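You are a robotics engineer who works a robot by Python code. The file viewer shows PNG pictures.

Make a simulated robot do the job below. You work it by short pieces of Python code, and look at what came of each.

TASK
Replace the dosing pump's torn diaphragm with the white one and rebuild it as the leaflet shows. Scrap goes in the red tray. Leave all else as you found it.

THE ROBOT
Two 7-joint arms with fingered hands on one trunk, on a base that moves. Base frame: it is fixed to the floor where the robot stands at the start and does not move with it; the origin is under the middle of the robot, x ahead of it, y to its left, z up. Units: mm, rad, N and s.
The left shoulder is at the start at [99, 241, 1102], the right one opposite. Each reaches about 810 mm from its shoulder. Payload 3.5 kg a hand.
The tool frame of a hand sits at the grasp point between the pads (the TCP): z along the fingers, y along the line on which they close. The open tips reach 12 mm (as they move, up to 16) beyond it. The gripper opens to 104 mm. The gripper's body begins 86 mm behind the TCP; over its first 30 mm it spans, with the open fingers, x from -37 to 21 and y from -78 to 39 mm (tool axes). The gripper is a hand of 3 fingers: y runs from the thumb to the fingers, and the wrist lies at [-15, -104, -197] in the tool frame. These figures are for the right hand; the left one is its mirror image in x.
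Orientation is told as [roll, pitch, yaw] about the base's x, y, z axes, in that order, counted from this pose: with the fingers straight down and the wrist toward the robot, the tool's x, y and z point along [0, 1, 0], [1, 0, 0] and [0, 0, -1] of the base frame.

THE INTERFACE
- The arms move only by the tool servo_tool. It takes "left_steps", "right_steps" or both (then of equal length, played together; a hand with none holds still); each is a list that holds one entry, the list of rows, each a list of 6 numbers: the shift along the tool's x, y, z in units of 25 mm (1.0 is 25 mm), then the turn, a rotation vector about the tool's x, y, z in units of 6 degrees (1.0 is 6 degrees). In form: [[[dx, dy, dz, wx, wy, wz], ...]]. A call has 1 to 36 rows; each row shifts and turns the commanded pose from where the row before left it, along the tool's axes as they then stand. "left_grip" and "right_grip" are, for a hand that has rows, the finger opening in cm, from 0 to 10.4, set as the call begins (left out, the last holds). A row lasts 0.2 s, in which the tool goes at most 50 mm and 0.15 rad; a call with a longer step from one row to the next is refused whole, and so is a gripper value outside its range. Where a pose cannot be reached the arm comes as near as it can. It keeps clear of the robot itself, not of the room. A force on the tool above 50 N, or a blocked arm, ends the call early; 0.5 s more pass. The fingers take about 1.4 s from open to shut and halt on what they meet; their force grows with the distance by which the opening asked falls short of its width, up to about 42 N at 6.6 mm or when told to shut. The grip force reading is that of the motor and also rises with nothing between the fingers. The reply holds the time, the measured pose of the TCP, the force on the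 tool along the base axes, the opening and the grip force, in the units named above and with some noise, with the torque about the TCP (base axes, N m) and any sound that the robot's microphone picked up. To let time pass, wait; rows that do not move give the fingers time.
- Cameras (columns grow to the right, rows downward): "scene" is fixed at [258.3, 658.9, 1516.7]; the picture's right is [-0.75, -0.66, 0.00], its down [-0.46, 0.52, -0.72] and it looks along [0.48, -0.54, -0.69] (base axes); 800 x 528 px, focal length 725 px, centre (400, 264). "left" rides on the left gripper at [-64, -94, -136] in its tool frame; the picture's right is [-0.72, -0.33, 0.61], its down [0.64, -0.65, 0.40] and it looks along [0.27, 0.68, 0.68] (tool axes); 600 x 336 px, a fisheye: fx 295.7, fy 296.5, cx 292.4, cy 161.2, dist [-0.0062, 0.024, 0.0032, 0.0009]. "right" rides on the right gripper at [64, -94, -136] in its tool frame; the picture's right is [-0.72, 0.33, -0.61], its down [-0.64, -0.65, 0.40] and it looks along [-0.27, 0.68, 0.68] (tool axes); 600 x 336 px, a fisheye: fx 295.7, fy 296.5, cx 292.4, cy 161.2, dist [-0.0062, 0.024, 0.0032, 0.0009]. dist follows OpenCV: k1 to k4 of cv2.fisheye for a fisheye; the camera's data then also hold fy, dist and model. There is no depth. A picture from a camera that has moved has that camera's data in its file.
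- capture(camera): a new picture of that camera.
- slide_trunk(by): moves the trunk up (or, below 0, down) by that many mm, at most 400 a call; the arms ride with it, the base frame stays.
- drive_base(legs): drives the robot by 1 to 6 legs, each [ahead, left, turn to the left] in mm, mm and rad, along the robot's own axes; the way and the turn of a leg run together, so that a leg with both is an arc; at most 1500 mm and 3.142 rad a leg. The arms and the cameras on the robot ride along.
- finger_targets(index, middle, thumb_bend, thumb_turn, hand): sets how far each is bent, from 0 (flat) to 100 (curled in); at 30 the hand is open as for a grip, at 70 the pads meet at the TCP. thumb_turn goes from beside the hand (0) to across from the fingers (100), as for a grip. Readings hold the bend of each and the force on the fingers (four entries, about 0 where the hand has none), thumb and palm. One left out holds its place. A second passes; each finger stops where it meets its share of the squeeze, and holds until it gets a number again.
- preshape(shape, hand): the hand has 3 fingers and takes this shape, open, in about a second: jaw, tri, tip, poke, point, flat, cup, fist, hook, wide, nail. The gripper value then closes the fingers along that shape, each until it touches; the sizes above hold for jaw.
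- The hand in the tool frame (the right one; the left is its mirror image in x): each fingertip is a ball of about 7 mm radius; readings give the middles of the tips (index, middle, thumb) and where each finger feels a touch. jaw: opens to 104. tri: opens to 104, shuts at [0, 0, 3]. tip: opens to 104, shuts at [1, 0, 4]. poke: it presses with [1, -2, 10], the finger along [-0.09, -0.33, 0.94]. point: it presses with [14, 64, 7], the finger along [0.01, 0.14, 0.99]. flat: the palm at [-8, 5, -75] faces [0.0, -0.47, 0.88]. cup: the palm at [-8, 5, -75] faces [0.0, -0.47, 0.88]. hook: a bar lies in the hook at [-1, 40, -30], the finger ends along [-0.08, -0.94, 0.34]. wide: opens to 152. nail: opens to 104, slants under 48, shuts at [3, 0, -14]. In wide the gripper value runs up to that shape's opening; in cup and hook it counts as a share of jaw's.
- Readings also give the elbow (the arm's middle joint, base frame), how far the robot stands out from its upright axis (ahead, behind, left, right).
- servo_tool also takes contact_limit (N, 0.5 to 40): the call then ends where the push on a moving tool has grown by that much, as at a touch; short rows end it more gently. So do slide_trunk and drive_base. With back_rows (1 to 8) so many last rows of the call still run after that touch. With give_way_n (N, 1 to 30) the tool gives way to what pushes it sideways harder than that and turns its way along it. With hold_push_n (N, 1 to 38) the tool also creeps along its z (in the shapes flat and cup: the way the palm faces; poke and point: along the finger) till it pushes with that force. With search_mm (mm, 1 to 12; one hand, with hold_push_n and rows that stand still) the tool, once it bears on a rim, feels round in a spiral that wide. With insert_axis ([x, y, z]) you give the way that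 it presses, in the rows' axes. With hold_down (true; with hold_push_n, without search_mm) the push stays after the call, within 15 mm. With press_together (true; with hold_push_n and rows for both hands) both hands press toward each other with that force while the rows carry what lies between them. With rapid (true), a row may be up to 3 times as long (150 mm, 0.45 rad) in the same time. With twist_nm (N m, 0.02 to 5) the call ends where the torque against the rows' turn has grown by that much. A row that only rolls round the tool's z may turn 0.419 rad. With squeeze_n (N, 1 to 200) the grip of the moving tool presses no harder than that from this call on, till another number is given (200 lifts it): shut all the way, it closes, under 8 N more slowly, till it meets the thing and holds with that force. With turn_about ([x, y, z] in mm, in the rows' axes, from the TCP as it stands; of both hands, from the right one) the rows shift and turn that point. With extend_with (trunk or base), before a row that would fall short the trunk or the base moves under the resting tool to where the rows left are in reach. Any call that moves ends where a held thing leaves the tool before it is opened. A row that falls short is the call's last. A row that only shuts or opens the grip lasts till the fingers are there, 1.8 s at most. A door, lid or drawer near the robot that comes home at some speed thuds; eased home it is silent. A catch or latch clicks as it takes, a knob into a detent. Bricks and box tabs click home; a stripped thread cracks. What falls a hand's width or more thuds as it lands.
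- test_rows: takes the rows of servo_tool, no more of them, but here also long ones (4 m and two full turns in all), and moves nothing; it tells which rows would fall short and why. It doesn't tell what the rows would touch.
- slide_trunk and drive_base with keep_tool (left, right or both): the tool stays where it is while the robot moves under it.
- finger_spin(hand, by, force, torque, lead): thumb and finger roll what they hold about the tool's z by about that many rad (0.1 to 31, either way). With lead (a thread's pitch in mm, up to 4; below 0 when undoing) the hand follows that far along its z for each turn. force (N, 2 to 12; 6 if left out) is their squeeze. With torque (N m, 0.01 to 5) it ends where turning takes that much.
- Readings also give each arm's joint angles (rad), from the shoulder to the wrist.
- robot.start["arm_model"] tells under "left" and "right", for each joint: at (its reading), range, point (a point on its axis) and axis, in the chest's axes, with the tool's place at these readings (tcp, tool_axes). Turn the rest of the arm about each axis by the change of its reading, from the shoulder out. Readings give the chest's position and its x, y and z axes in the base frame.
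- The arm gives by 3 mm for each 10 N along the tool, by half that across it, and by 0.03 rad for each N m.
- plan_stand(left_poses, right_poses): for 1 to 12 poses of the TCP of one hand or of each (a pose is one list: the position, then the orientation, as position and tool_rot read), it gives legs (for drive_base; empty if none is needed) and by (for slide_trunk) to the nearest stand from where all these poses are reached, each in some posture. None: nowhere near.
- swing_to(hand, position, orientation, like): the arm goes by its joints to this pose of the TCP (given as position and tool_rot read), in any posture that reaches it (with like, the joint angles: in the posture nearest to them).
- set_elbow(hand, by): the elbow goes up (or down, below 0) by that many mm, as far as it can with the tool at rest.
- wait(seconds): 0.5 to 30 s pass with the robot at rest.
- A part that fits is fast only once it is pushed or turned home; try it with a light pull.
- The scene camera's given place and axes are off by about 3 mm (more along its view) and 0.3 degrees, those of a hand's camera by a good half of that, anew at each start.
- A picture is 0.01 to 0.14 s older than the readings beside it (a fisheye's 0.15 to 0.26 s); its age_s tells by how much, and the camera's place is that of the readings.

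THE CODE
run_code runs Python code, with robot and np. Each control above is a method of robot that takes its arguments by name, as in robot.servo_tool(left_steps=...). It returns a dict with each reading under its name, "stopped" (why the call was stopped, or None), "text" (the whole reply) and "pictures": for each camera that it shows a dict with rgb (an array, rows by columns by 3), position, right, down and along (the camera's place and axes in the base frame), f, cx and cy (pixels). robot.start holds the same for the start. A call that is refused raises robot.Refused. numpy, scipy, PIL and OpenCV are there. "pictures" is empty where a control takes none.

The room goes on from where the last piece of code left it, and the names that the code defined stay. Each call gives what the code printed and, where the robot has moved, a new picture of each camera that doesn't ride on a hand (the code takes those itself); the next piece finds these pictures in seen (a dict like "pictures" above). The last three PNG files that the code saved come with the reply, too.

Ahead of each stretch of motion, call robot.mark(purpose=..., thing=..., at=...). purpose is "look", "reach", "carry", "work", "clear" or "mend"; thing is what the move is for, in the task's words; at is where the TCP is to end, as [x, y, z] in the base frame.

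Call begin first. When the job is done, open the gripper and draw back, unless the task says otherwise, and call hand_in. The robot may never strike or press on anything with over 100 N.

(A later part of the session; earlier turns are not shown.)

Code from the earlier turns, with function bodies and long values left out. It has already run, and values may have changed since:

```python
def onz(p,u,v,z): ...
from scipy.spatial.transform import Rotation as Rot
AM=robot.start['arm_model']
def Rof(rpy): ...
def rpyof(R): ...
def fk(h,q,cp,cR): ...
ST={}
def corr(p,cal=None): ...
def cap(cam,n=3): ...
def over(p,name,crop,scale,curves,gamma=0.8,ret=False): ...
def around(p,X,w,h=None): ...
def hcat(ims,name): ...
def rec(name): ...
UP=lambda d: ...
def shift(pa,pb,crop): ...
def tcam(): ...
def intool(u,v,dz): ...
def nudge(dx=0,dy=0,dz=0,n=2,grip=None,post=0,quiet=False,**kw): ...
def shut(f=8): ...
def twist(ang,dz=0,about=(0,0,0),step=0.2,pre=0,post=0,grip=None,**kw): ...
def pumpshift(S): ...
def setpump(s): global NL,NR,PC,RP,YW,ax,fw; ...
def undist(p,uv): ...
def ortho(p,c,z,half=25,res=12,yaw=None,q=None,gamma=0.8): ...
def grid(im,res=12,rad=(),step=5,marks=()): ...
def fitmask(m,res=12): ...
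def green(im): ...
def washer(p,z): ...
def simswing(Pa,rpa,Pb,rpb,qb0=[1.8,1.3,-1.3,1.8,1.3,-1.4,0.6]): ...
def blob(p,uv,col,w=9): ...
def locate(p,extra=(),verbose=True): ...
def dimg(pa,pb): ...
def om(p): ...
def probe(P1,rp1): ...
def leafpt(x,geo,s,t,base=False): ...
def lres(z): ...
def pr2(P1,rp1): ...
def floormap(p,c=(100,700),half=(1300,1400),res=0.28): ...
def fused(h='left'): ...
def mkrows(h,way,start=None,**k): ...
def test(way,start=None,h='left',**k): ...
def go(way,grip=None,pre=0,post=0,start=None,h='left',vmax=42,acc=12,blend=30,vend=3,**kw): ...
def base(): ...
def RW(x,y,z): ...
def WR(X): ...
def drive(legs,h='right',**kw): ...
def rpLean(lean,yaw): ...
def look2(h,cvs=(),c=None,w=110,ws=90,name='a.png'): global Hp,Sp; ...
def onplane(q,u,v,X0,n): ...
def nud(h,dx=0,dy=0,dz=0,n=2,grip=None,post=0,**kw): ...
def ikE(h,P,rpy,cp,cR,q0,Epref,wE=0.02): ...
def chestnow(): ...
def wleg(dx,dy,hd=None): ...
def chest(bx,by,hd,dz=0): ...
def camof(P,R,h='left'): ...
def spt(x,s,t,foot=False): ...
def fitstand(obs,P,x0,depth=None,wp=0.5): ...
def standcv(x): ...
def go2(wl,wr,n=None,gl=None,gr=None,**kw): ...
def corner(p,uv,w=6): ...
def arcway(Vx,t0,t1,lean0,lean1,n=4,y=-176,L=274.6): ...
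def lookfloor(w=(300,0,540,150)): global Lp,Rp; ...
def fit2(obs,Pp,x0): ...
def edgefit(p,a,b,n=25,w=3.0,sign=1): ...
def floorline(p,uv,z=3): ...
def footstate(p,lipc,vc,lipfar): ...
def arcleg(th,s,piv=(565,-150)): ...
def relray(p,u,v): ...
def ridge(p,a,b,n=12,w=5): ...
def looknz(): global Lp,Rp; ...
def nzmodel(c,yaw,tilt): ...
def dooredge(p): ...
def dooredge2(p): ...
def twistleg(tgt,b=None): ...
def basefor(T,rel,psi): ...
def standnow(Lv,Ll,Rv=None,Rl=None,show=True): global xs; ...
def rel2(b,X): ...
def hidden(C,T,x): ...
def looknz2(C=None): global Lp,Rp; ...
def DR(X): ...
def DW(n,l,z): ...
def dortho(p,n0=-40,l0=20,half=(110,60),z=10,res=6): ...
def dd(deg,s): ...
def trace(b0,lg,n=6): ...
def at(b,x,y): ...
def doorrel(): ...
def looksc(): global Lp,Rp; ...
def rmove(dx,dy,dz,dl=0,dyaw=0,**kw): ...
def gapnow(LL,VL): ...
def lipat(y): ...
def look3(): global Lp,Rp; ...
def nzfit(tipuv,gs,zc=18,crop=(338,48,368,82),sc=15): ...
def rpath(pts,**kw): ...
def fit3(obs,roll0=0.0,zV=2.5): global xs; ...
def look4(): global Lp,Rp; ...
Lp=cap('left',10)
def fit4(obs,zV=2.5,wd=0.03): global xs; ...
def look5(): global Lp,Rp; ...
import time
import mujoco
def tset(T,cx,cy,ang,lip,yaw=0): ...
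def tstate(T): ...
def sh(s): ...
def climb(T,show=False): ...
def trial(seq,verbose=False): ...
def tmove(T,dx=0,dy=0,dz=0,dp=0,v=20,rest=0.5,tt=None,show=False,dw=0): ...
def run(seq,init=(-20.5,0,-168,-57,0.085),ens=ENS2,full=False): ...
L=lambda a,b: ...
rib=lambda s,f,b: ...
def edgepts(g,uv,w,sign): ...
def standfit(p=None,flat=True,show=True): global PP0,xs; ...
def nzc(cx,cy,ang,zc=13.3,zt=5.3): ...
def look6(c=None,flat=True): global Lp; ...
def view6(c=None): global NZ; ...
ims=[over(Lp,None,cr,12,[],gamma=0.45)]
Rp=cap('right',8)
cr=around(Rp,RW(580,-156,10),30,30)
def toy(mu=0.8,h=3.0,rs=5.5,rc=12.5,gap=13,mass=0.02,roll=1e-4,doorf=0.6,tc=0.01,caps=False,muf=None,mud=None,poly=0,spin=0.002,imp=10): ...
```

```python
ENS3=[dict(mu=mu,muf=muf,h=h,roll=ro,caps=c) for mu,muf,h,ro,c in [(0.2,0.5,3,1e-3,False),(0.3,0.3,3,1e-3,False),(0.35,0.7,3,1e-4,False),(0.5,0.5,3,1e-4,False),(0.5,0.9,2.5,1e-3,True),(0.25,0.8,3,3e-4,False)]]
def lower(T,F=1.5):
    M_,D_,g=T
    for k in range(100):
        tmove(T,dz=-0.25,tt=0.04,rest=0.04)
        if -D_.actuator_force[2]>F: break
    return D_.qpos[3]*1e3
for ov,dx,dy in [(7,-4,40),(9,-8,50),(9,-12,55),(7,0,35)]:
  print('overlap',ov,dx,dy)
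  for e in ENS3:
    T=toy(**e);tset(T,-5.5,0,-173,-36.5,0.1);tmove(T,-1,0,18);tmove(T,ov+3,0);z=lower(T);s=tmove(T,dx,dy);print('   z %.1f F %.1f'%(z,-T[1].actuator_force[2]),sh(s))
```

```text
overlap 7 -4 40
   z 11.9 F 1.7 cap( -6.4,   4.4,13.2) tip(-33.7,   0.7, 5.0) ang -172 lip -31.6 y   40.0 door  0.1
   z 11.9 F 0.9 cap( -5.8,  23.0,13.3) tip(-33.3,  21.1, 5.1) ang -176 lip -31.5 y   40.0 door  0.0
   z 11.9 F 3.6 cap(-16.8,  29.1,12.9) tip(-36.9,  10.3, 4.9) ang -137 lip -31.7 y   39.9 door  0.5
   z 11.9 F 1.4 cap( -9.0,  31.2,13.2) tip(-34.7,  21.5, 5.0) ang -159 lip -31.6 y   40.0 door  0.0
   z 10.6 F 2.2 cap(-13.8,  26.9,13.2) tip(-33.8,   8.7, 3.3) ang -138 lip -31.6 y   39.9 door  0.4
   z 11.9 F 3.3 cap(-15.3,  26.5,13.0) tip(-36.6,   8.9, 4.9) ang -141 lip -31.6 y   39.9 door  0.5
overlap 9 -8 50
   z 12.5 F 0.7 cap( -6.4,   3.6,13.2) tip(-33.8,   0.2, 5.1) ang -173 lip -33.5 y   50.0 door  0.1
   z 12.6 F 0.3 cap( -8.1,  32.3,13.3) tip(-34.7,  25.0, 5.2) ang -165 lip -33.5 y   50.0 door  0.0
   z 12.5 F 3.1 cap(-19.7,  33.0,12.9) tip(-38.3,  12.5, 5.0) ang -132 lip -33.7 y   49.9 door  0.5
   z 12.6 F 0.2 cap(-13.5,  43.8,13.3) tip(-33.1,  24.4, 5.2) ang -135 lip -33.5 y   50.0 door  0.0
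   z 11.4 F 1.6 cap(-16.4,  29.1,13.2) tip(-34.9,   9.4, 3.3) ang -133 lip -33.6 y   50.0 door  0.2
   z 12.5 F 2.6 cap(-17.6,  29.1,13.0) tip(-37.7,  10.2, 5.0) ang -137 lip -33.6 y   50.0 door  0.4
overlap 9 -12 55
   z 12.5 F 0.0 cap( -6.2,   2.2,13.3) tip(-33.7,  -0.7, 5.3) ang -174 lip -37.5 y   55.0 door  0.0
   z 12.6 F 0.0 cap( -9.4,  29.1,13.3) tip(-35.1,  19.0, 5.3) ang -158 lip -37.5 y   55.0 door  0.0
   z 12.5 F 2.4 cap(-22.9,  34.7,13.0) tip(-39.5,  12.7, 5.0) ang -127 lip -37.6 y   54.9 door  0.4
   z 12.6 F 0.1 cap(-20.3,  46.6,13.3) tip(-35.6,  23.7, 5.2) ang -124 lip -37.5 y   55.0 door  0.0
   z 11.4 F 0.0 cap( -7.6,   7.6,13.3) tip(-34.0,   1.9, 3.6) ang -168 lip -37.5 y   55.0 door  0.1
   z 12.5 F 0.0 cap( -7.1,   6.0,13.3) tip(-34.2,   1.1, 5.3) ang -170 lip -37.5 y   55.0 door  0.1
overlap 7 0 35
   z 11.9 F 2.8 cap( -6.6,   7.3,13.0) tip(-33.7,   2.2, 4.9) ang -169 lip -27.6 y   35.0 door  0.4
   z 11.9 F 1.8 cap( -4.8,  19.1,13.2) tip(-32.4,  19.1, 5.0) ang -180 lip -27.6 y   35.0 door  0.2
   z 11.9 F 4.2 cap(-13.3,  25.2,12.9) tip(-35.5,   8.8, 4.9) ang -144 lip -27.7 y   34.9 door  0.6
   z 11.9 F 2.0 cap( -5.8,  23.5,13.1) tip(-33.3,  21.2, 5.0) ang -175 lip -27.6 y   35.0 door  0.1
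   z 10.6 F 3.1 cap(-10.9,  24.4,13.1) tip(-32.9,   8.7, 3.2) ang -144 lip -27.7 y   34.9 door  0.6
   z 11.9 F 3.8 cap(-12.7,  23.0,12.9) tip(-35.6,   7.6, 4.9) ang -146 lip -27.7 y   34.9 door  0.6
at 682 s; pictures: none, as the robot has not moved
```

```python
def rpath(pts,**kw):
    Pr,rr=fused('right');hd=base()[2];w=[]
    for p_ in pts:
        dx,dy,dz,dl=p_[:4];dyw=p_[4] if len(p_)>4 else 0
        d=np.array([np.cos(hd)*dx-np.sin(hd)*dy,np.sin(hd)*dx+np.cos(hd)*dy,dz])
        Rn=Rot.from_euler('z',rr[2]+dyw).as_matrix()@Rot.from_euler('y',dl).as_matrix()@Rot.from_euler('z',-rr[2]).as_matrix()@Rof(rr);w.append((Pr+d,rpyof(Rn)))
    k=dict(vmax=10,acc=4,vend=2,post=2,blend=6);k.update(kw)
    r=go(w,h='right',start=(Pr,rr),**k);print(r['stands out'],WR(fused('right')[0]));return r
print(AM['right']['range'])
r=rpath([(-8,0,2.8,-0.02,-0.02),(-23,0,11.3,-0.065,-0.07),(-11,0,11.3,-0.065,-0.07)],vmax=5,blend=3,contact_limit=12)
look6((589,-158,-173),flat=False)
```

```text
[[-1.15192, 2.96706], [-0.40143, 2.56563], [-2.56563, 2.56563], [0.03491, 2.51327], [-2.86234, 2.86234], [-2.00713, 2.00713], [-3.00197, 3.00197]]
t 684.9 stop: None | P [802.7, 814.3, 244.3] rot [0.0, 0.257, 0.313] F [0.4, 0.2, -1.0] T [-0.08, 0.09, -0.04] gap 0.0 gf 32.2 
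    tips [[5.6, -1.4, 1.9], [-10.8, 0.1, 1.9], [-1.1, -13.4, 4.1]] ff [20.8, 11.9, 0.0, 0.0, 32.5, 0.0]
    > left_mean force: [-0.27, -0.2, 0.07]
    > right_mean force: [-0.52, -0.41, -1.62]
    > right_touch: [[6.6, -5.2, 0.7], [-11.2, -4.3, 0.7], [-2.3, -8.7, 4.3]]
    > right joints allow a turn about the tool's z of: [1.047, -0.698]
    > stops so far: 1
    rows 10 camP [801.2 815.3 243. ] [0.0021, 0.2591, 0.3128] q [1.143, 0.347, -1.97, 0.916, -2.812, 0.466, -1.571] elbow [688.9, 655.7, 700.0]
[569.0, 240.0, 431.0, 393.0] [ 497.4 -190.7  243.7]
door [ 6.9 19.7 32.6 45.6 71.4 84.5]
stand V [ 382.5 -201.1    0. ] roll -0.000 pitch -0.090 yaw 0.100 pinch s -2.6 t 264.8 n [40, 20] lip mid [ 570.7 -182.2   17.1]
crop (327, 44, 367, 88) lip at nozzle (np.float64(568.2), np.float64(17.1))
at 685 s; pictures: scene, a.png
```

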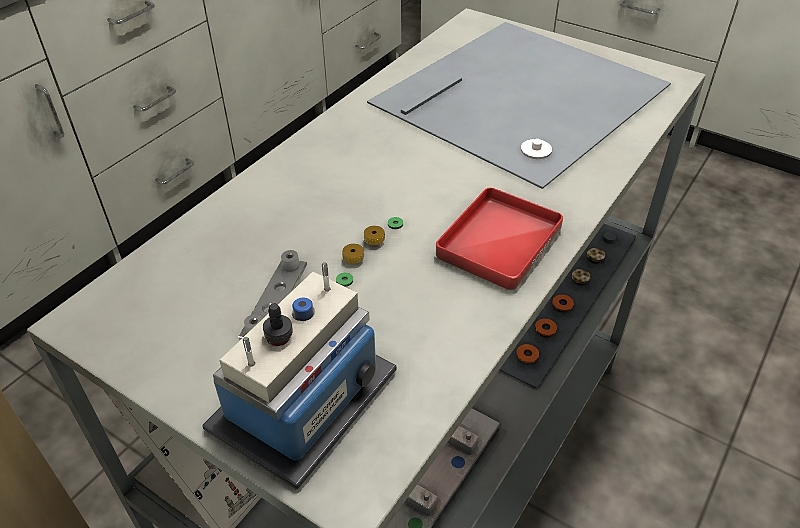

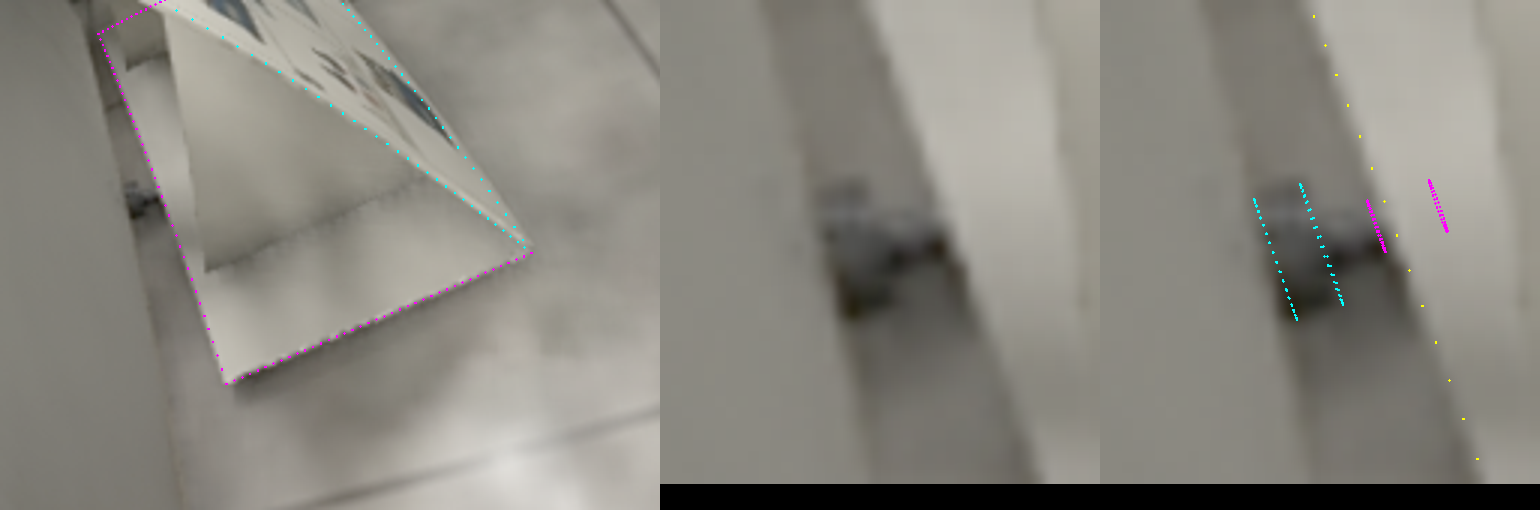

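```python
r=rmove(5.2,0,-3.0,0.04,0,vmax=2,post=4,contact_limit=6)
look6(flat=False)
```

```text
t 687.3 stop: None | P [806.5, 815.6, 241.5] rot [-0.002, 0.293, 0.309] F [-0.6, -1.6, 3.3] T [-0.05, 0.12, -0.04] gap 0.0 gf 32.3 
    tips [[4.6, -2.1, 2.2], [-10.5, -1.4, 1.3], [-1.1, -13.4, 4.1]] ff [20.7, 11.1, 0.1, 0.0, 33.5, 0.0]
    > left_mean force: [0.07, -0.08, 0.16]
    > right_mean force: [-0.69, -0.71, 1.99]
    > right_touch: [[5.3, -5.7, 2.0], [-11.1, -4.5, 0.9], [-2.5, -8.9, 3.4]]
    > right joints allow a turn about the tool's z of: [0.873, -0.698]
    > stops so far: 1
    rows 7 camP [806.  815.2 241.6] [0.0022, 0.2933, 0.3078] q [1.169, 0.309, -2.021, 0.846, -2.653, 0.424, -1.663] elbow [691.3, 667.3, 698.9]
[571.0, 240.0, 430.0, 382.0] [ 501.8 -190.9  241.5]
door [ 6.9 19.7 32.6 45.6 71.5 84.5]
stand V [ 384.3 -201.1    0.7] roll 0.000 pitch -0.078 yaw 0.096 pinch s -2.7 t 263.9 n [40, 20] lip mid [ 572.7 -183.1   15.4]
crop (327, 44, 367, 88) lip at nozzle (np.float64(570.3), np.float64(15.4))
at 687 s; pictures: scene, a.png
```

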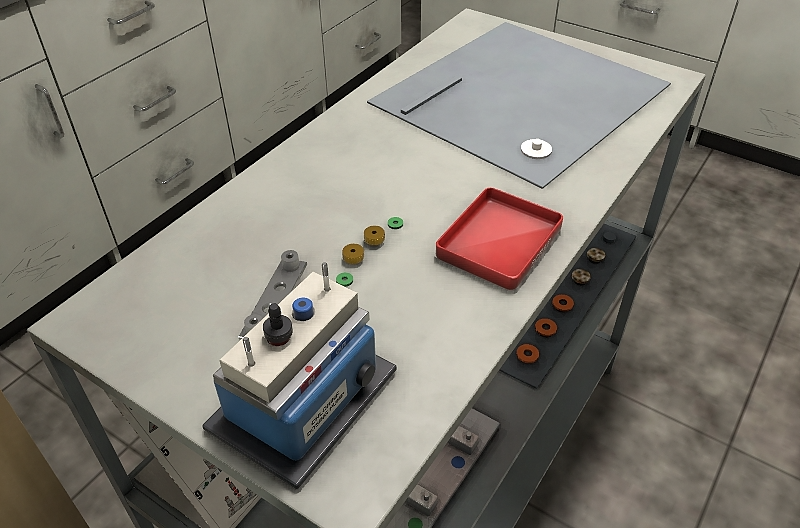

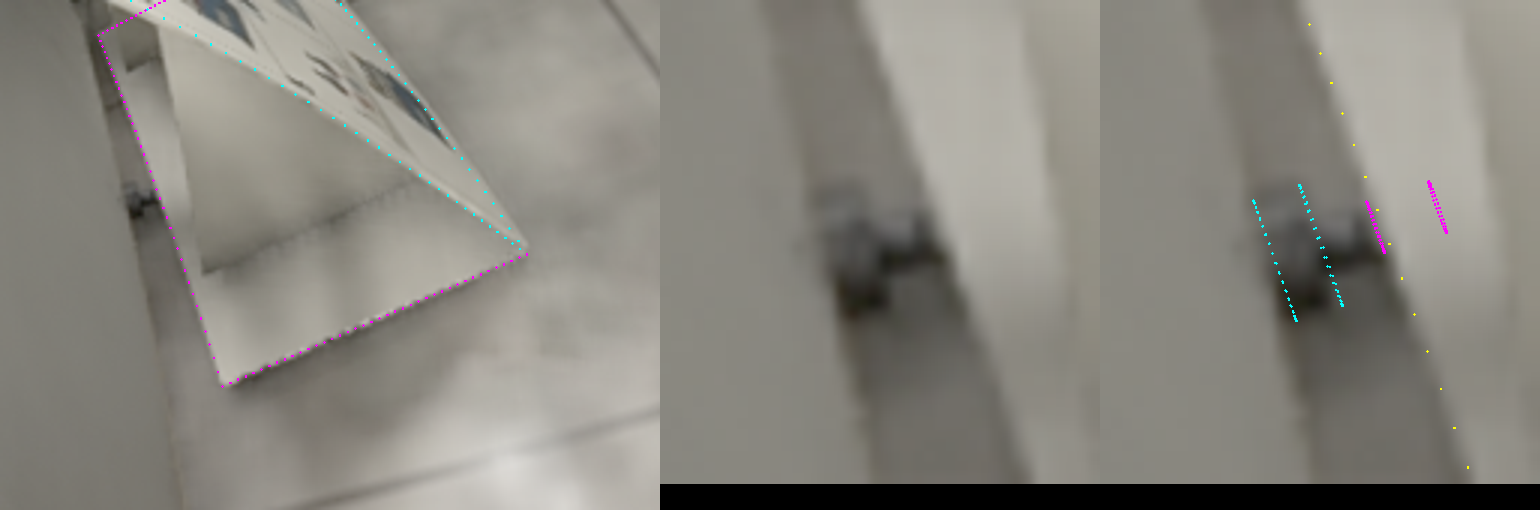

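```python
r=rpath([(-2,15,0,0),(-5,30,-0.3,0),(-9.5,46,-0.6,0)],vmax=5,blend=4,contact_limit=10)
look6((580,-135,-135),flat=False)
```

```text
t 689.9 stop: None | P [789.6, 858.4, 241.5] rot [-0.003, 0.298, 0.31] F [0.2, -0.4, -0.5] T [-0.09, 0.11, 0.01] gap 0.0 gf 31.8 
    tips [[4.6, -2.1, 2.2], [-10.3, -0.1, 1.9], [-2.7, -12.9, 4.0]] ff [19.0, 13.5, 0.0, 0.0, 32.1, 0.0]
    > left_mean force: [0.41, 0.02, 0.06]
    > right_mean force: [0.34, -0.5, 0.16]
    > right_touch: [[5.0, -5.9, 0.4], [-11.2, -4.2, 1.0], [-2.1, -9.0, 4.9]]
    > right joints allow a turn about the tool's z of: [0.698, -0.524]
    > stops so far: 1
    rows 10 camP [787.  858.4 240.2] [-0.0002, 0.2976, 0.3112] q [1.15, 0.222, -2.004, 0.838, -2.667, 0.506, -1.641] elbow [685.2, 694.1, 695.7]
[568.0, 240.0, 430.0, 357.0] [ 493.4 -145.2  240.9]
door [ 6.9 19.8 32.7 45.6 71.4 84.5]
stand V [ 375.  -165.5    1. ] roll 0.001 pitch -0.067 yaw 0.179 pinch s -2.8 t 263.9 n [37, 20] lip mid [ 561.4 -131.7   13.7]
crop (332, 49, 372, 93) lip at nozzle (np.float64(562.0), np.float64(13.7))
at 690 s; pictures: scene, a.png
```

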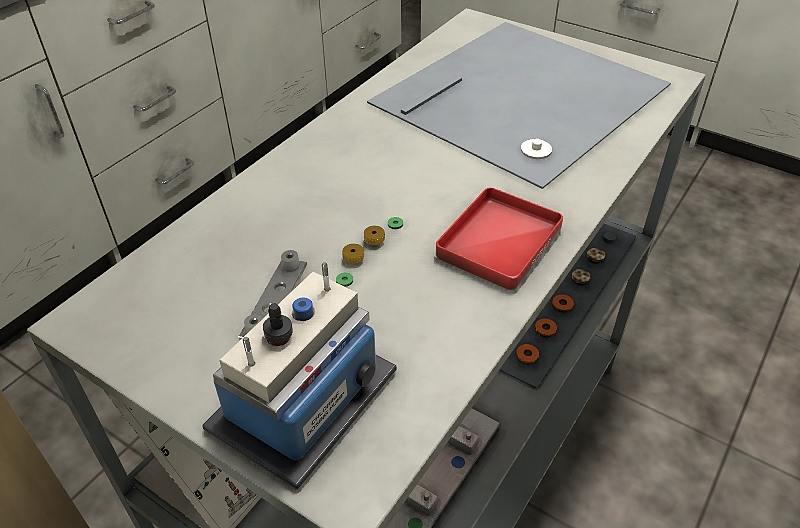

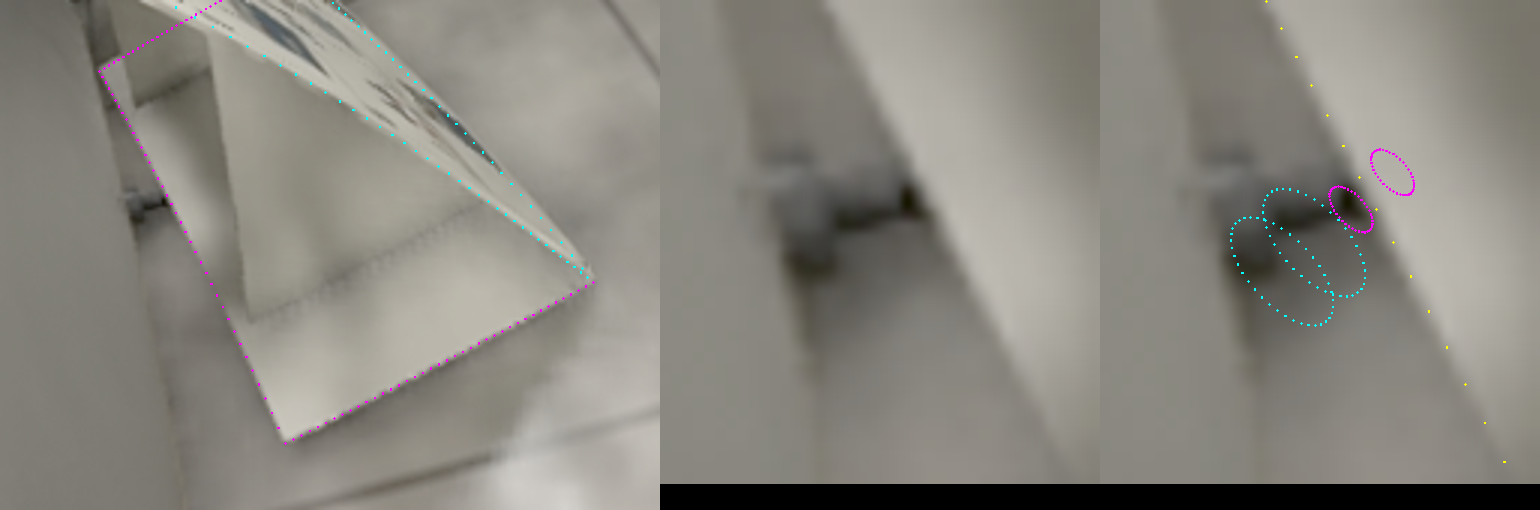

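```python
import itertools
def obs1(e):
    T=toy(**e);tset(T,-16,0,-171,-46.6,0.1);s=tmove(T,14.5,-31,v=25,rest=0.2);return s['cap'][1],(s['ang']+360)%360-360
def obs2(e):
    T=toy(**e);tset(T,-5.5,0,-173,-36.5,0.1);tmove(T,-1,0,16,tt=0.3,rest=0);tmove(T,14,0,tt=0.3,rest=0.1);lower(T,2.5);s=tmove(T,-4,50,v=25,rest=0.2);return s['cap'][1],(s['ang']+360)%360-360
t0=time.time();RES=[]
for mu,muf,spin,roll,poly in itertools.product((0.1,0.2,0.3,0.45,0.7),(0,0.9),(0.002,0.02),(1e-4,1e-3,3e-3,1e-2),(0,)):
    e=dict(mu=mu,muf=muf or mu,spin=spin,roll=roll,poly=poly);a,b=obs1(e),obs2(e)
    c=((a[0]+3)/3)**2+((a[1]+173)/5)**2+((b[0]-5)/4)**2+((b[1]+172)/6)**2;RES.append((c,e,a,b))
RES.sort(key=lambda x:x[0])
for c,e,a,b in RES[:22]: print(round(c,1),e,[float(x) for x in a],[float(x) for x in b])
print(time.time()-t0)
```

```text
0.6 {'mu': 0.1, 'muf': 0.9, 'spin': 0.002, 'roll': 0.001, 'poly': 0} [-0.9, -173.0] [5.7, -170.0]
0.7 {'mu': 0.1, 'muf': 0.1, 'spin': 0.02, 'roll': 0.0001, 'poly': 0} [-1.0, -172.0] [3.4, -173.0]
0.8 {'mu': 0.3, 'muf': 0.3, 'spin': 0.02, 'roll': 0.001, 'poly': 0} [-3.6, -172.0] [1.7, -173.0]
0.9 {'mu': 0.3, 'muf': 0.3, 'spin': 0.02, 'roll': 0.0001, 'poly': 0} [-4.4, -173.0] [1.7, -173.0]
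1.0 {'mu': 0.3, 'muf': 0.3, 'spin': 0.02, 'roll': 0.003, 'poly': 0} [-2.2, -171.0] [1.5, -173.0]
1.0 {'mu': 0.1, 'muf': 0.1, 'spin': 0.02, 'roll': 0.001, 'poly': 0} [-0.6, -171.0] [3.2, -173.0]
1.0 {'mu': 0.2, 'muf': 0.2, 'spin': 0.02, 'roll': 0.0001, 'poly': 0} [-2.6, -173.0] [1.0, -173.0]
1.1 {'mu': 0.1, 'muf': 0.1, 'spin': 0.02, 'roll': 0.003, 'poly': 0} [-0.5, -171.0] [3.2, -173.0]
1.1 {'mu': 0.2, 'muf': 0.2, 'spin': 0.02, 'roll': 0.001, 'poly': 0} [-2.3, -172.0] [1.0, -173.0]
1.1 {'mu': 0.1, 'muf': 0.1, 'spin': 0.02, 'roll': 0.01, 'poly': 0} [-0.4, -171.0] [3.2, -173.0]
1.2 {'mu': 0.3, 'muf': 0.3, 'spin': 0.02, 'roll': 0.01, 'poly': 0} [-2.2, -171.0] [1.2, -173.0]
1.2 {'mu': 0.45, 'muf': 0.45, 'spin': 0.02, 'roll': 0.003, 'poly': 0} [-3.3, -168.0] [3.3, -172.0]
1.3 {'mu': 0.45, 'muf': 0.45, 'spin': 0.02, 'roll': 0.01, 'poly': 0} [-3.1, -169.0] [1.8, -173.0]
1.4 {'mu': 0.2, 'muf': 0.2, 'spin': 0.02, 'roll': 0.003, 'poly': 0} [-1.7, -171.0] [0.9, -173.0]
1.5 {'mu': 0.2, 'muf': 0.2, 'spin': 0.02, 'roll': 0.01, 'poly': 0} [-1.4, -171.0] [0.9, -173.0]
1.6 {'mu': 0.3, 'muf': 0.9, 'spin': 0.02, 'roll': 0.001, 'poly': 0} [-0.7, -170.0] [1.8, -173.0]
1.9 {'mu': 0.1, 'muf': 0.9, 'spin': 0.02, 'roll': 0.0001, 'poly': 0} [-4.4, -174.0] [0.1, -174.0]
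2.0 {'mu': 0.3, 'muf': 0.9, 'spin': 0.02, 'roll': 0.01, 'poly': 0} [-1.4, -169.0] [1.0, -174.0]
2.1 {'mu': 0.45, 'muf': 0.45, 'spin': 0.02, 'roll': 0.001, 'poly': 0} [-4.8, -170.0] [8.2, -167.0]
2.2 {'mu': 0.1, 'muf': 0.9, 'spin': 0.002, 'roll': 0.003, 'poly': 0} [-0.6, -173.0] [0.8, -176.0]
2.2 {'mu': 0.3, 'muf': 0.9, 'spin': 0.02, 'roll': 0.003, 'poly': 0} [-0.5, -169.0] [1.5, -174.0]
2.3 {'mu': 0.2, 'muf': 0.9, 'spin': 0.02, 'roll': 0.001, 'poly': 0} [-0.2, -171.0] [0.7, -174.0]
25.325732707977295
at 690 s; pictures: none, as the robot has not moved
```

```python
ENS4=[dict(mu=mu,muf=muf,spin=sp,roll=ro,h=h,doorf=df) for mu,muf,sp,ro,h,df in [(0.3,0.3,0.02,1e-3,3,.5),(0.45,0.45,0.02,3e-3,3,.6),(0.45,0.45,0.02,1e-3,2.5,.6),(0.35,0.9,0.02,1e-3,3,.6),(0.4,0.4,0.012,1e-4,3,.6),(0.15,0.9,0.002,1e-3,3,.3),(0.5,0.6,0.03,1e-4,3,.9)]]
for e in ENS4: print(list(e.values()),obs1(e),obs2(e))
def cornerset(T,cx,cy,psi,nz=(-5.5,0,-173)):
    M_,D_,g=T;tset(T,*nz,-300,psi)
    D_.qpos[1]=D_.ctrl[0]=(cx-209*np.sin(psi))*1e-3;D_.qpos[2]=D_.ctrl[1]=(cy+209*np.cos(psi))*1e-3;mujoco.mj_step(M_,D_,50)
for seq in ([(0,-10),(3,-10),(5,-10),(5,-10),(3,-20)],[(0,-10),(0,-10),(4,-10),(6,-10),(4,-20)]):
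  for cx in (-28,-23):
    print('corner x',cx,seq)
    for e in ENS4:
        T=toy(**e);cornerset(T,cx,6,0.15);o=[]
        for a in seq:
            s=tmove(T,*a,rest=0.1);o.append('%4d (%5.1f,%5.1f) d%2d'%(s['ang'],*s['cap'][:2],s['door']))
        print('   ',' | '.join(o))
```

```text
[0.3, 0.3, 0.02, 0.001, 3, 0.5] (np.float64(-3.6), -172) (np.float64(2.3), -172)
[0.45, 0.45, 0.02, 0.003, 3, 0.6] (np.float64(-3.3), -168) (np.float64(3.3), -172)
[0.45, 0.45, 0.02, 0.001, 2.5, 0.6] (np.float64(-4.8), -170) (np.float64(8.2), -167)
[0.35, 0.9, 0.02, 0.001, 3, 0.6] (np.float64(-1.3), -168) (np.float64(2.7), -172)
[0.4, 0.4, 0.012, 0.0001, 3, 0.6] (np.float64(-6.1), -172) (np.float64(24.9), -156)
[0.15, 0.9, 0.002, 0.001, 3, 0.3] (np.float64(-1.5), -172) (np.float64(19.3), -151)
[0.5, 0.6, 0.03, 0.0001, 3, 0.9] (np.float64(-6.6), -171) (np.float64(3.1), -172)
corner x -28 [(0, -10), (3, -10), (5, -10), (5, -10), (3, -20)]
    -180 ( -6.0, -9.7) d 0 |  176 ( -5.9,-21.9) d 0 |  176 ( -5.8,-32.5) d 0 |  177 ( -5.7,-43.1) d 0 |  175 ( -6.1,-64.3) d 0
    -171 ( -6.8, -5.8) d 0 | -167 ( -7.7,-14.2) d 0 | -161 ( -8.7,-22.4) d 0 | -156 ( -9.6,-31.2) d 0 | -153 ( -8.6,-49.7) d 1
     179 ( -6.1,-10.0) d 0 |  175 ( -6.0,-21.4) d 0 |  176 ( -5.6,-24.6) d 0 |  176 ( -5.6,-25.0) d 0 |  176 ( -5.7,-25.9) d 0
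     175 ( -6.3,-11.9) d 0 |  176 ( -5.6,-16.8) d 0 |  176 ( -5.6,-17.1) d 0 |  176 ( -5.7,-17.3) d 0 |  176 ( -5.7,-17.9) d 0
     172 ( -6.7,-14.2) d 0 |  157 (-10.3,-32.4) d 0 |  144 (-15.3,-45.5) d 0 |  134 (-22.8,-55.8) d 0 |  127 (-27.2,-63.0) d 0
    -177 ( -5.8, -8.1) d 0 | -178 ( -5.6,-19.1) d 0 | -179 ( -5.4,-30.2) d 0 | -180 ( -5.3,-41.4) d 0 | -179 ( -5.3,-61.6) d 0
     172 ( -6.6,-13.5) d 0 |  170 ( -6.9,-23.5) d 0 |  168 ( -7.3,-28.6) d 0 |  163 ( -9.3,-36.4) d 0 |  166 ( -7.7,-49.5) d 0
corner x -23 [(0, -10), (3, -10), (5, -10), (5, -10), (3, -20)]
     178 ( -5.9,-11.2) d 0 |  176 ( -5.8,-22.5) d 0 |  176 ( -5.8,-33.3) d 0 |  177 ( -5.8,-43.9) d 0 |  176 ( -5.9,-64.8) d 0
    -171 ( -6.9, -6.4) d 0 | -167 ( -7.8,-14.8) d 0 | -161 ( -8.8,-23.1) d 0 | -158 ( -6.5,-32.2) d 2 | -157 ( -3.5,-51.5) d 6
     178 ( -6.1,-11.3) d 0 |  176 ( -5.8,-21.4) d 0 |  177 ( -5.6,-23.3) d 0 |  176 ( -5.6,-23.7) d 0 |  176 ( -5.7,-24.6) d 0
     176 ( -6.4,-12.5) d 0 |  175 ( -5.8,-18.4) d 0 |  175 ( -5.8,-18.7) d 0 |  175 ( -5.8,-18.9) d 0 |  175 ( -5.9,-19.5) d 0
     172 ( -6.6,-14.0) d 0 |  155 (-10.9,-34.3) d 0 |  142 (-16.1,-46.9) d 0 |  133 (-23.2,-56.1) d 0 |  126 (-27.2,-63.6) d 0
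    -177 ( -5.8, -8.9) d 0 | -178 ( -5.6,-19.9) d 0 | -178 ( -5.4,-30.9) d 0 | -179 ( -5.3,-42.0) d 0 |  180 ( -5.2,-62.8) d 0
     173 ( -6.6,-13.8) d 0 |  170 ( -6.9,-24.0) d 0 |  168 ( -7.5,-29.0) d 0 |  166 ( -7.5,-34.7) d 0 | -179 ( -4.9,-42.0) d 0
corner x -28 [(0, -10), (0, -10), (4, -10), (6, -10), (4, -20)]
    -180 ( -6.0, -9.7) d 0 |  174 ( -6.2,-22.2) d 0 |  175 ( -6.1,-32.5) d 0 |  176 ( -5.9,-43.1) d 0 |  176 ( -5.9,-63.4) d 0
    -171 ( -6.8, -5.8) d 0 | -168 ( -7.5,-14.3) d 0 | -163 ( -8.5,-22.5) d 0 | -158 ( -9.3,-31.3) d 0 | -151 (-10.3,-48.6) d 0
     179 ( -6.1,-10.0) d 0 |  172 ( -6.7,-22.6) d 0 |  173 ( -6.3,-25.9) d 0 |  173 ( -6.3,-26.2) d 0 |  172 ( -6.5,-27.1) d 0
     175 ( -6.3,-11.9) d 0 |  175 ( -5.8,-17.6) d 0 |  175 ( -5.9,-17.9) d 0 |  175 ( -5.9,-18.1) d 0 |  175 ( -6.0,-18.7) d 0
     172 ( -6.7,-14.2) d 0 |  149 (-13.2,-35.9) d 0 |  134 (-19.7,-48.3) d 0 |  129 (-23.3,-56.6) d 0 |  124 (-26.3,-62.2) d 0
    -177 ( -5.8, -8.1) d 0 | -178 ( -5.6,-18.6) d 0 | -179 ( -5.4,-29.7) d 0 | -179 ( -5.3,-40.8) d 0 | -179 ( -5.2,-61.4) d 0
     172 ( -6.6,-13.5) d 0 |  169 ( -7.2,-23.3) d 0 |  166 ( -7.9,-28.4) d 0 |  161 ( -9.9,-35.2) d 0 |  161 ( -8.6,-47.8) d 0
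corner x -23 [(0, -10), (0, -10), (4, -10), (6, -10), (4, -20)]
     178 ( -5.9,-11.2) d 0 |  175 ( -6.1,-22.7) d 0 |  175 ( -6.0,-33.2) d 0 |  175 ( -6.1,-44.2) d 0 |  174 ( -6.2,-65.0) d 0
    -171 ( -6.9, -6.4) d 0 | -168 ( -7.6,-14.8) d 0 | -162 ( -8.6,-22.9) d 0 | -157 ( -9.5,-31.6) d 0 | -156 ( -5.5,-51.2) d 4
     178 ( -6.1,-11.3) d 0 |  173 ( -6.5,-22.9) d 0 |  173 ( -6.3,-26.1) d 0 |  173 ( -6.3,-26.4) d 0 |  173 ( -6.4,-27.3) d 0
     176 ( -6.4,-12.5) d 0 |  175 ( -5.8,-18.3) d 0 |  175 ( -5.8,-18.6) d 0 |  175 ( -5.9,-18.8) d 0 |  175 ( -5.9,-19.4) d 0
     172 ( -6.6,-14.0) d 0 |  147 (-14.0,-37.4) d 0 |  132 (-20.9,-49.7) d 0 |  129 (-20.7,-59.1) d 0 |  125 (-23.7,-62.8) d 0
    -177 ( -5.8, -8.9) d 0 | -178 ( -5.6,-19.5) d 0 | -179 ( -5.4,-30.4) d 0 | -179 ( -5.3,-41.5) d 0 | -180 ( -5.2,-62.2) d 0
     173 ( -6.6,-13.8) d 0 |  167 ( -7.8,-25.5) d 0 |  154 (-12.5,-40.2) d 0 |  148 (-16.1,-47.0) d 0 |  137 (-19.8,-64.4) d 0
at 690 s; pictures: none, as the robot has not moved
```

```python
H2=[]
for mu,muf,poly,ro in itertools.product((0.1,0.15,0.2,0.25),(0,0.5,0.9),(12,16,24),(1e-5,)):
    e=dict(mu=mu,muf=muf or mu,spin=1e-4,roll=ro,poly=poly,doorf=0.4);a,b=obs1(e),obs2(e)
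    c=((a[0]+3)/3)**2+((a[1]+173)/5)**2+((b[0]-5)/4)**2+((b[1]+172)/6)**2;H2.append((c,e,a,b))
H2.sort(key=lambda x:x[0])
for c,e,a,b in H2[:8]: print(round(c,1),e,[float(x) for x in a],[float(x) for x in b])
ENS5=ENS4[:4]+[ENS4[6]]+[h[1] for h in H2[:3]]+[dict(mu=0.1,muf=0.9,spin=0.002,roll=1e-3,doorf=0.3)]
def wedge(e,psi,seq,side=50):
    T=toy(**e);cornerset(T,-36+side*np.tan(psi)-2,-4-side,psi);o=[]
    for a in seq:
        s=tmove(T,*a,rest=0.1);o.append('%4d (%5.1f,%5.1f) d%2d'%(s['ang'],*s['cap'][:2],s['door']))
    return ' | '.join(o)
for psi,seq in [(0.35,[(10,10)]*4),(0.35,[(8,0)]*4),(0.5,[(10,10)]*4),(0.5,[(8,0)]*4)]:
    print(psi,seq[0])
    for e in ENS5: print('   ',wedge(e,psi,seq))
```

```text
3.4 {'mu': 0.1, 'muf': 0.5, 'spin': 0.0001, 'roll': 1e-05, 'poly': 16, 'doorf': 0.4} [1.8, -174.0] [2.0, -175.0]
3.7 {'mu': 0.1, 'muf': 0.5, 'spin': 0.0001, 'roll': 1e-05, 'poly': 12, 'doorf': 0.4} [1.7, -174.0] [1.6, -176.0]
4.6 {'mu': 0.1, 'muf': 0.9, 'spin': 0.0001, 'roll': 1e-05, 'poly': 16, 'doorf': 0.4} [2.3, -169.0] [6.7, -167.0]
4.8 {'mu': 0.1, 'muf': 0.9, 'spin': 0.0001, 'roll': 1e-05, 'poly': 12, 'doorf': 0.4} [2.3, -169.0] [1.5, -175.0]
6.2 {'mu': 0.15, 'muf': 0.9, 'spin': 0.0001, 'roll': 1e-05, 'poly': 12, 'doorf': 0.4} [2.3, -168.0] [8.5, -165.0]
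21.7 {'mu': 0.15, 'muf': 0.9, 'spin': 0.0001, 'roll': 1e-05, 'poly': 16, 'doorf': 0.4} [2.3, -168.0] [16.7, -154.0]
22.3 {'mu': 0.1, 'muf': 0.5, 'spin': 0.0001, 'roll': 1e-05, 'poly': 24, 'doorf': 0.4} [-1.5, -174.0] [18.2, -152.0]
23.2 {'mu': 0.1, 'muf': 0.9, 'spin': 0.0001, 'roll': 1e-05, 'poly': 24, 'doorf': 0.4} [-1.2, -174.0] [18.0, -151.0]
0.35 (10, 10)
     180 (  0.6,  6.1) d 9 |  180 ( 10.7, 14.9) d15 |  179 ( 21.2, 24.4) d29 |  180 ( 31.4, 34.0) d38
     180 (  0.8,  5.4) d 8 |  177 ( 11.3, 12.6) d18 |  176 ( 13.5, 13.7) d21 |  177 ( 15.8, 15.7) d21
     180 (  0.5,  5.5) d 8 |  177 (  7.6, 10.0) d14 |  178 (  7.7, 10.5) d14 | -179 ( 11.7, 17.1) d17
    -180 (  0.7,  5.4) d 9 | -180 (  1.3,  6.0) d14 | -175 (  3.8,  8.5) d14 | -176 ( 11.5, 17.2) d17
     180 (  0.8,  5.6) d 8 |  176 ( 11.0, 12.7) d18 | -177 ( 11.7, 22.6) d22 | -171 ( 10.8, 31.0) d22
    -162 ( -9.0, 34.6) d 0 |  179 ( -5.1, 42.6) d 0 |  179 ( -5.1, 42.6) d 0 | -179 ( -5.5, 75.4) d 0
    -172 ( -6.8, 27.5) d 0 |  180 ( -4.8, 28.2) d 0 |  179 ( -5.0, 36.1) d 0 |  178 ( -5.2, 76.0) d 0
    -175 ( -6.2, 25.9) d 0 | -180 ( -4.9, 25.9) d 0 | -180 ( -4.9, 40.3) d 0 | -179 ( -5.7, 76.5) d 0
     180 ( -4.8,  1.3) d 0 |  180 ( -4.8,  1.3) d 0 | -180 ( -4.8, 33.5) d 0 | -180 ( -4.8, 70.8) d 0
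0.35 (8, 0)
     180 ( -3.5,  0.9) d 1 |  180 (  4.5,  1.7) d12 | -180 ( 12.3,  2.4) d24 | -180 ( 20.1,  3.1) d26
    -176 ( -2.6,  0.2) d 4 | -177 (  5.1,  0.9) d11 |  180 ( 12.3,  2.1) d17 |  180 ( 19.6,  2.7) d26
     180 ( -3.6,  0.5) d 1 | -180 (  4.4,  1.0) d13 | -180 (  8.8,  1.9) d24 | -180 (  8.9,  1.9) d25
     180 ( -3.7,  0.7) d 1 | -180 (  4.5,  1.6) d13 | -180 (  5.3,  2.0) d23 | -180 (  5.3,  2.0) d24
    -176 ( -2.6,  0.1) d 3 |  179 (  4.5,  0.9) d 9 |  180 ( 12.2,  1.5) d19 | -180 ( 12.5,  2.4) d25
    -175 ( -6.2, 12.1) d 0 | -170 ( -7.2, 39.9) d 0 | -178 ( -6.5, 57.9) d 0 | -158 (-10.7, 87.6) d 0
    -176 ( -6.1, 12.3) d 0 | -173 ( -6.7, 35.4) d 0 |  180 ( -4.8, 35.1) d 0 | -180 ( -4.8, 35.1) d 0
    -176 ( -6.0, 12.6) d 0 | -177 ( -5.7, 30.6) d 0 |  180 ( -4.8, 30.9) d 0 | -180 ( -4.8, 30.9) d 0
     180 ( -4.8,  1.1) d 0 |  180 ( -4.8,  1.1) d 0 |  180 ( -4.8,  1.1) d 0 | -180 ( -4.9, 12.4) d 0
0.5 (10, 10)
    -180 ( -4.3,  5.0) d 0 | -180 ( -4.2,  5.2) d 0 |  180 ( -5.2, 15.7) d 0 |  180 ( -5.2, 22.2) d 0
     179 (  1.1,  6.4) d 9 |  177 (  7.9, 10.5) d14 |  177 (  8.2, 10.8) d14 |  180 ( 11.6, 20.0) d17
     180 (  0.8,  6.1) d 9 |  180 (  2.6,  7.8) d13 | -177 (  6.1, 12.2) d13 |  180 (  8.3, 20.2) d14
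     180 ( -4.9,  3.9) d 1 | -179 ( -4.3,  4.8) d 1 |  180 ( -4.6, 14.0) d 1 |  180 ( -4.6, 20.4) d 1
     178 (  1.1,  5.8) d 9 | -177 (  4.8, 15.8) d12 | -171 (  3.8, 24.6) d12 | -169 (  9.8, 33.0) d17
    -147 (-13.8, 37.4) d 0 | -151 (-10.9, 59.1) d 0 | -151 (-10.4, 86.4) d 0 | -151 (-10.5,114.8) d 0
    -159 ( -9.8, 31.6) d 0 |  170 ( -7.0, 35.7) d 0 | -176 ( -6.3, 36.3) d 0 | -151 (-10.4, 64.6) d 0
    -147 (-14.1, 37.8) d 0 | -177 ( -7.8, 24.6) d 0 | -151 (-11.8, 39.2) d 0 | -151 (-10.5, 65.1) d 0
     180 ( -4.8,  3.1) d 0 | -180 ( -4.8,  5.7) d 0 | -179 ( -5.0, 34.2) d 0 | -180 ( -4.9, 62.3) d 0
0.5 (8, 0)
     180 ( -4.3,  1.7) d 0 | -180 ( -3.1,  3.2) d 1 | -180 ( -3.0,  3.2) d 1 | -180 ( -2.9,  3.3) d 1
     180 ( -3.8,  0.8) d 1 |  180 (  4.1,  1.7) d12 |  180 (  6.6,  2.5) d22 |  180 (  6.6,  2.5) d22
     180 ( -4.2,  0.5) d 0 |  180 ( -3.3,  0.9) d 3 |  180 ( -3.2,  0.9) d 3 | -179 ( -2.1,  1.3) d 3
     180 ( -4.0,  0.7) d 1 | -180 ( -3.1,  1.3) d 1 | -180 ( -3.1,  1.3) d 1 | -180 ( -2.8,  1.7) d 2
     180 ( -3.9,  0.8) d 1 |  179 (  4.3,  1.4) d12 | -178 (  6.0,  4.5) d19 | -178 (  6.0,  4.5) d19
    -176 ( -6.0,  8.3) d 0 | -172 ( -6.8, 24.4) d 0 | -155 (-12.1, 52.5) d 0 | -148 (-12.9, 63.6) d 0
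    -178 ( -6.0,  9.4) d 0 | -180 ( -6.5, 21.7) d 0 | -169 ( -7.4, 42.0) d 0 | -173 ( -6.7, 58.3) d 0
     180 ( -5.9,  6.3) d 0 | -172 ( -6.7, 24.0) d 0 | -159 (-10.4, 49.6) d 0 | -150 (-13.0, 59.6) d 0
     180 ( -4.9,  2.1) d 0 |  180 ( -4.8,  2.2) d 0 |  180 ( -4.8,  2.3) d 0 | -180 ( -4.9,  7.7) d 0
at 690 s; pictures: none, as the robot has not moved
```

```python
cp,cR=chestnow();print(WR(cp),cR.round(3),ST['trunk travel left (down, up)'])
for h in ('left','right'):
    P,R_,pts=fk(h,ST[h+'_joint angles'],cp,cR);print(h,WR(P),[WR(p).tolist() for p in pts])
rg=np.array(AM['left']['range']);print(rg)
P,R_,pts=fk('left',ST['left_joint angles'],cp,cR)
print('upper',np.linalg.norm(pts[3]-pts[1]),'fore',np.linalg.norm(pts[5]-pts[3]),'wrist-tcp',np.linalg.norm(P-pts[5]),R_.T@(pts[5]-P),R_.T@(pts[6]-P))
from scipy.optimize import minimize
cb=cp+np.array([0,0,-32])
for name,tipv in [('tcp',(0,0,0)),('point',(-14,64,0)),('flat',(-40,107,-19))]:
    best=None
    for k in range(12):
        q0=np.random.uniform(rg[:,0],rg[:,1])*0.3
        f=lambda q:(lambda P,R_,_:(P+R_@np.array(tipv))[2])(*fk('left',q,cb,cR))
        s=minimize(f,q0,bounds=rg+np.array([0.03,-0.03]))
        if best is None or s.fun<best.fun: best=s
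    P,R_,_=fk('left',best.x,cb,cR);print(name,round(best.fun),WR(P+R_@np.array(tipv)),best.x.round(2))
```

```text
[152.3  -3.  939.2] [[ 0.88 -0.22  0.42]
 [ 0.2   0.98  0.09]
 [-0.43  0.    0.9 ]] [-32.0, 722.0]
left [521.8 266.  273.6] [[169.8, 170.6, 930.6], [169.6, 237.6, 930.6], [212.2, 277.4, 861.4], [324.1, 345.3, 693.2], [374.6, 371.5, 618.9], [492.0, 367.7, 470.6], [505.8, 337.5, 426.7]]
right [ 492.6 -144.5  241.8] [[170.8, -176.4, 930.6], [171.0, -243.4, 930.6], [228.4, -263.2, 863.6], [356.8, -283.9, 694.7], [399.1, -260.0, 614.8], [452.4, -163.2, 461.1], [471.0, -161.5, 409.3]]
[[-1.15  2.97]
 [-0.4   2.57]
 [-2.57  2.57]
 [ 0.03  2.51]
 [-2.86  2.86]
 [-2.01  2.01]
 [-3.    3.  ]]
upper 302.9914833455317 fore 279.80684885641796 wrist-tcp 223.6749169444909 [  15.11 -104.46 -197.21] [  15.11  -71.37 -153.28]
tcp 92 [169.6 237.6  92.1] [ 0.37  0.06 -0.63  0.2  -1.36  0.12  0.22]
point 55 [169.6 237.6  54.8] [ 0.36  0.05 -0.51  0.2  -1.33 -0.1   0.16]
flat 34 [169.6 237.6  33.8] [ 0.37  0.06 -0.65  0.2  -1.33 -0.31  0.38]
at 690 s; pictures: none, as the robot has not moved
```

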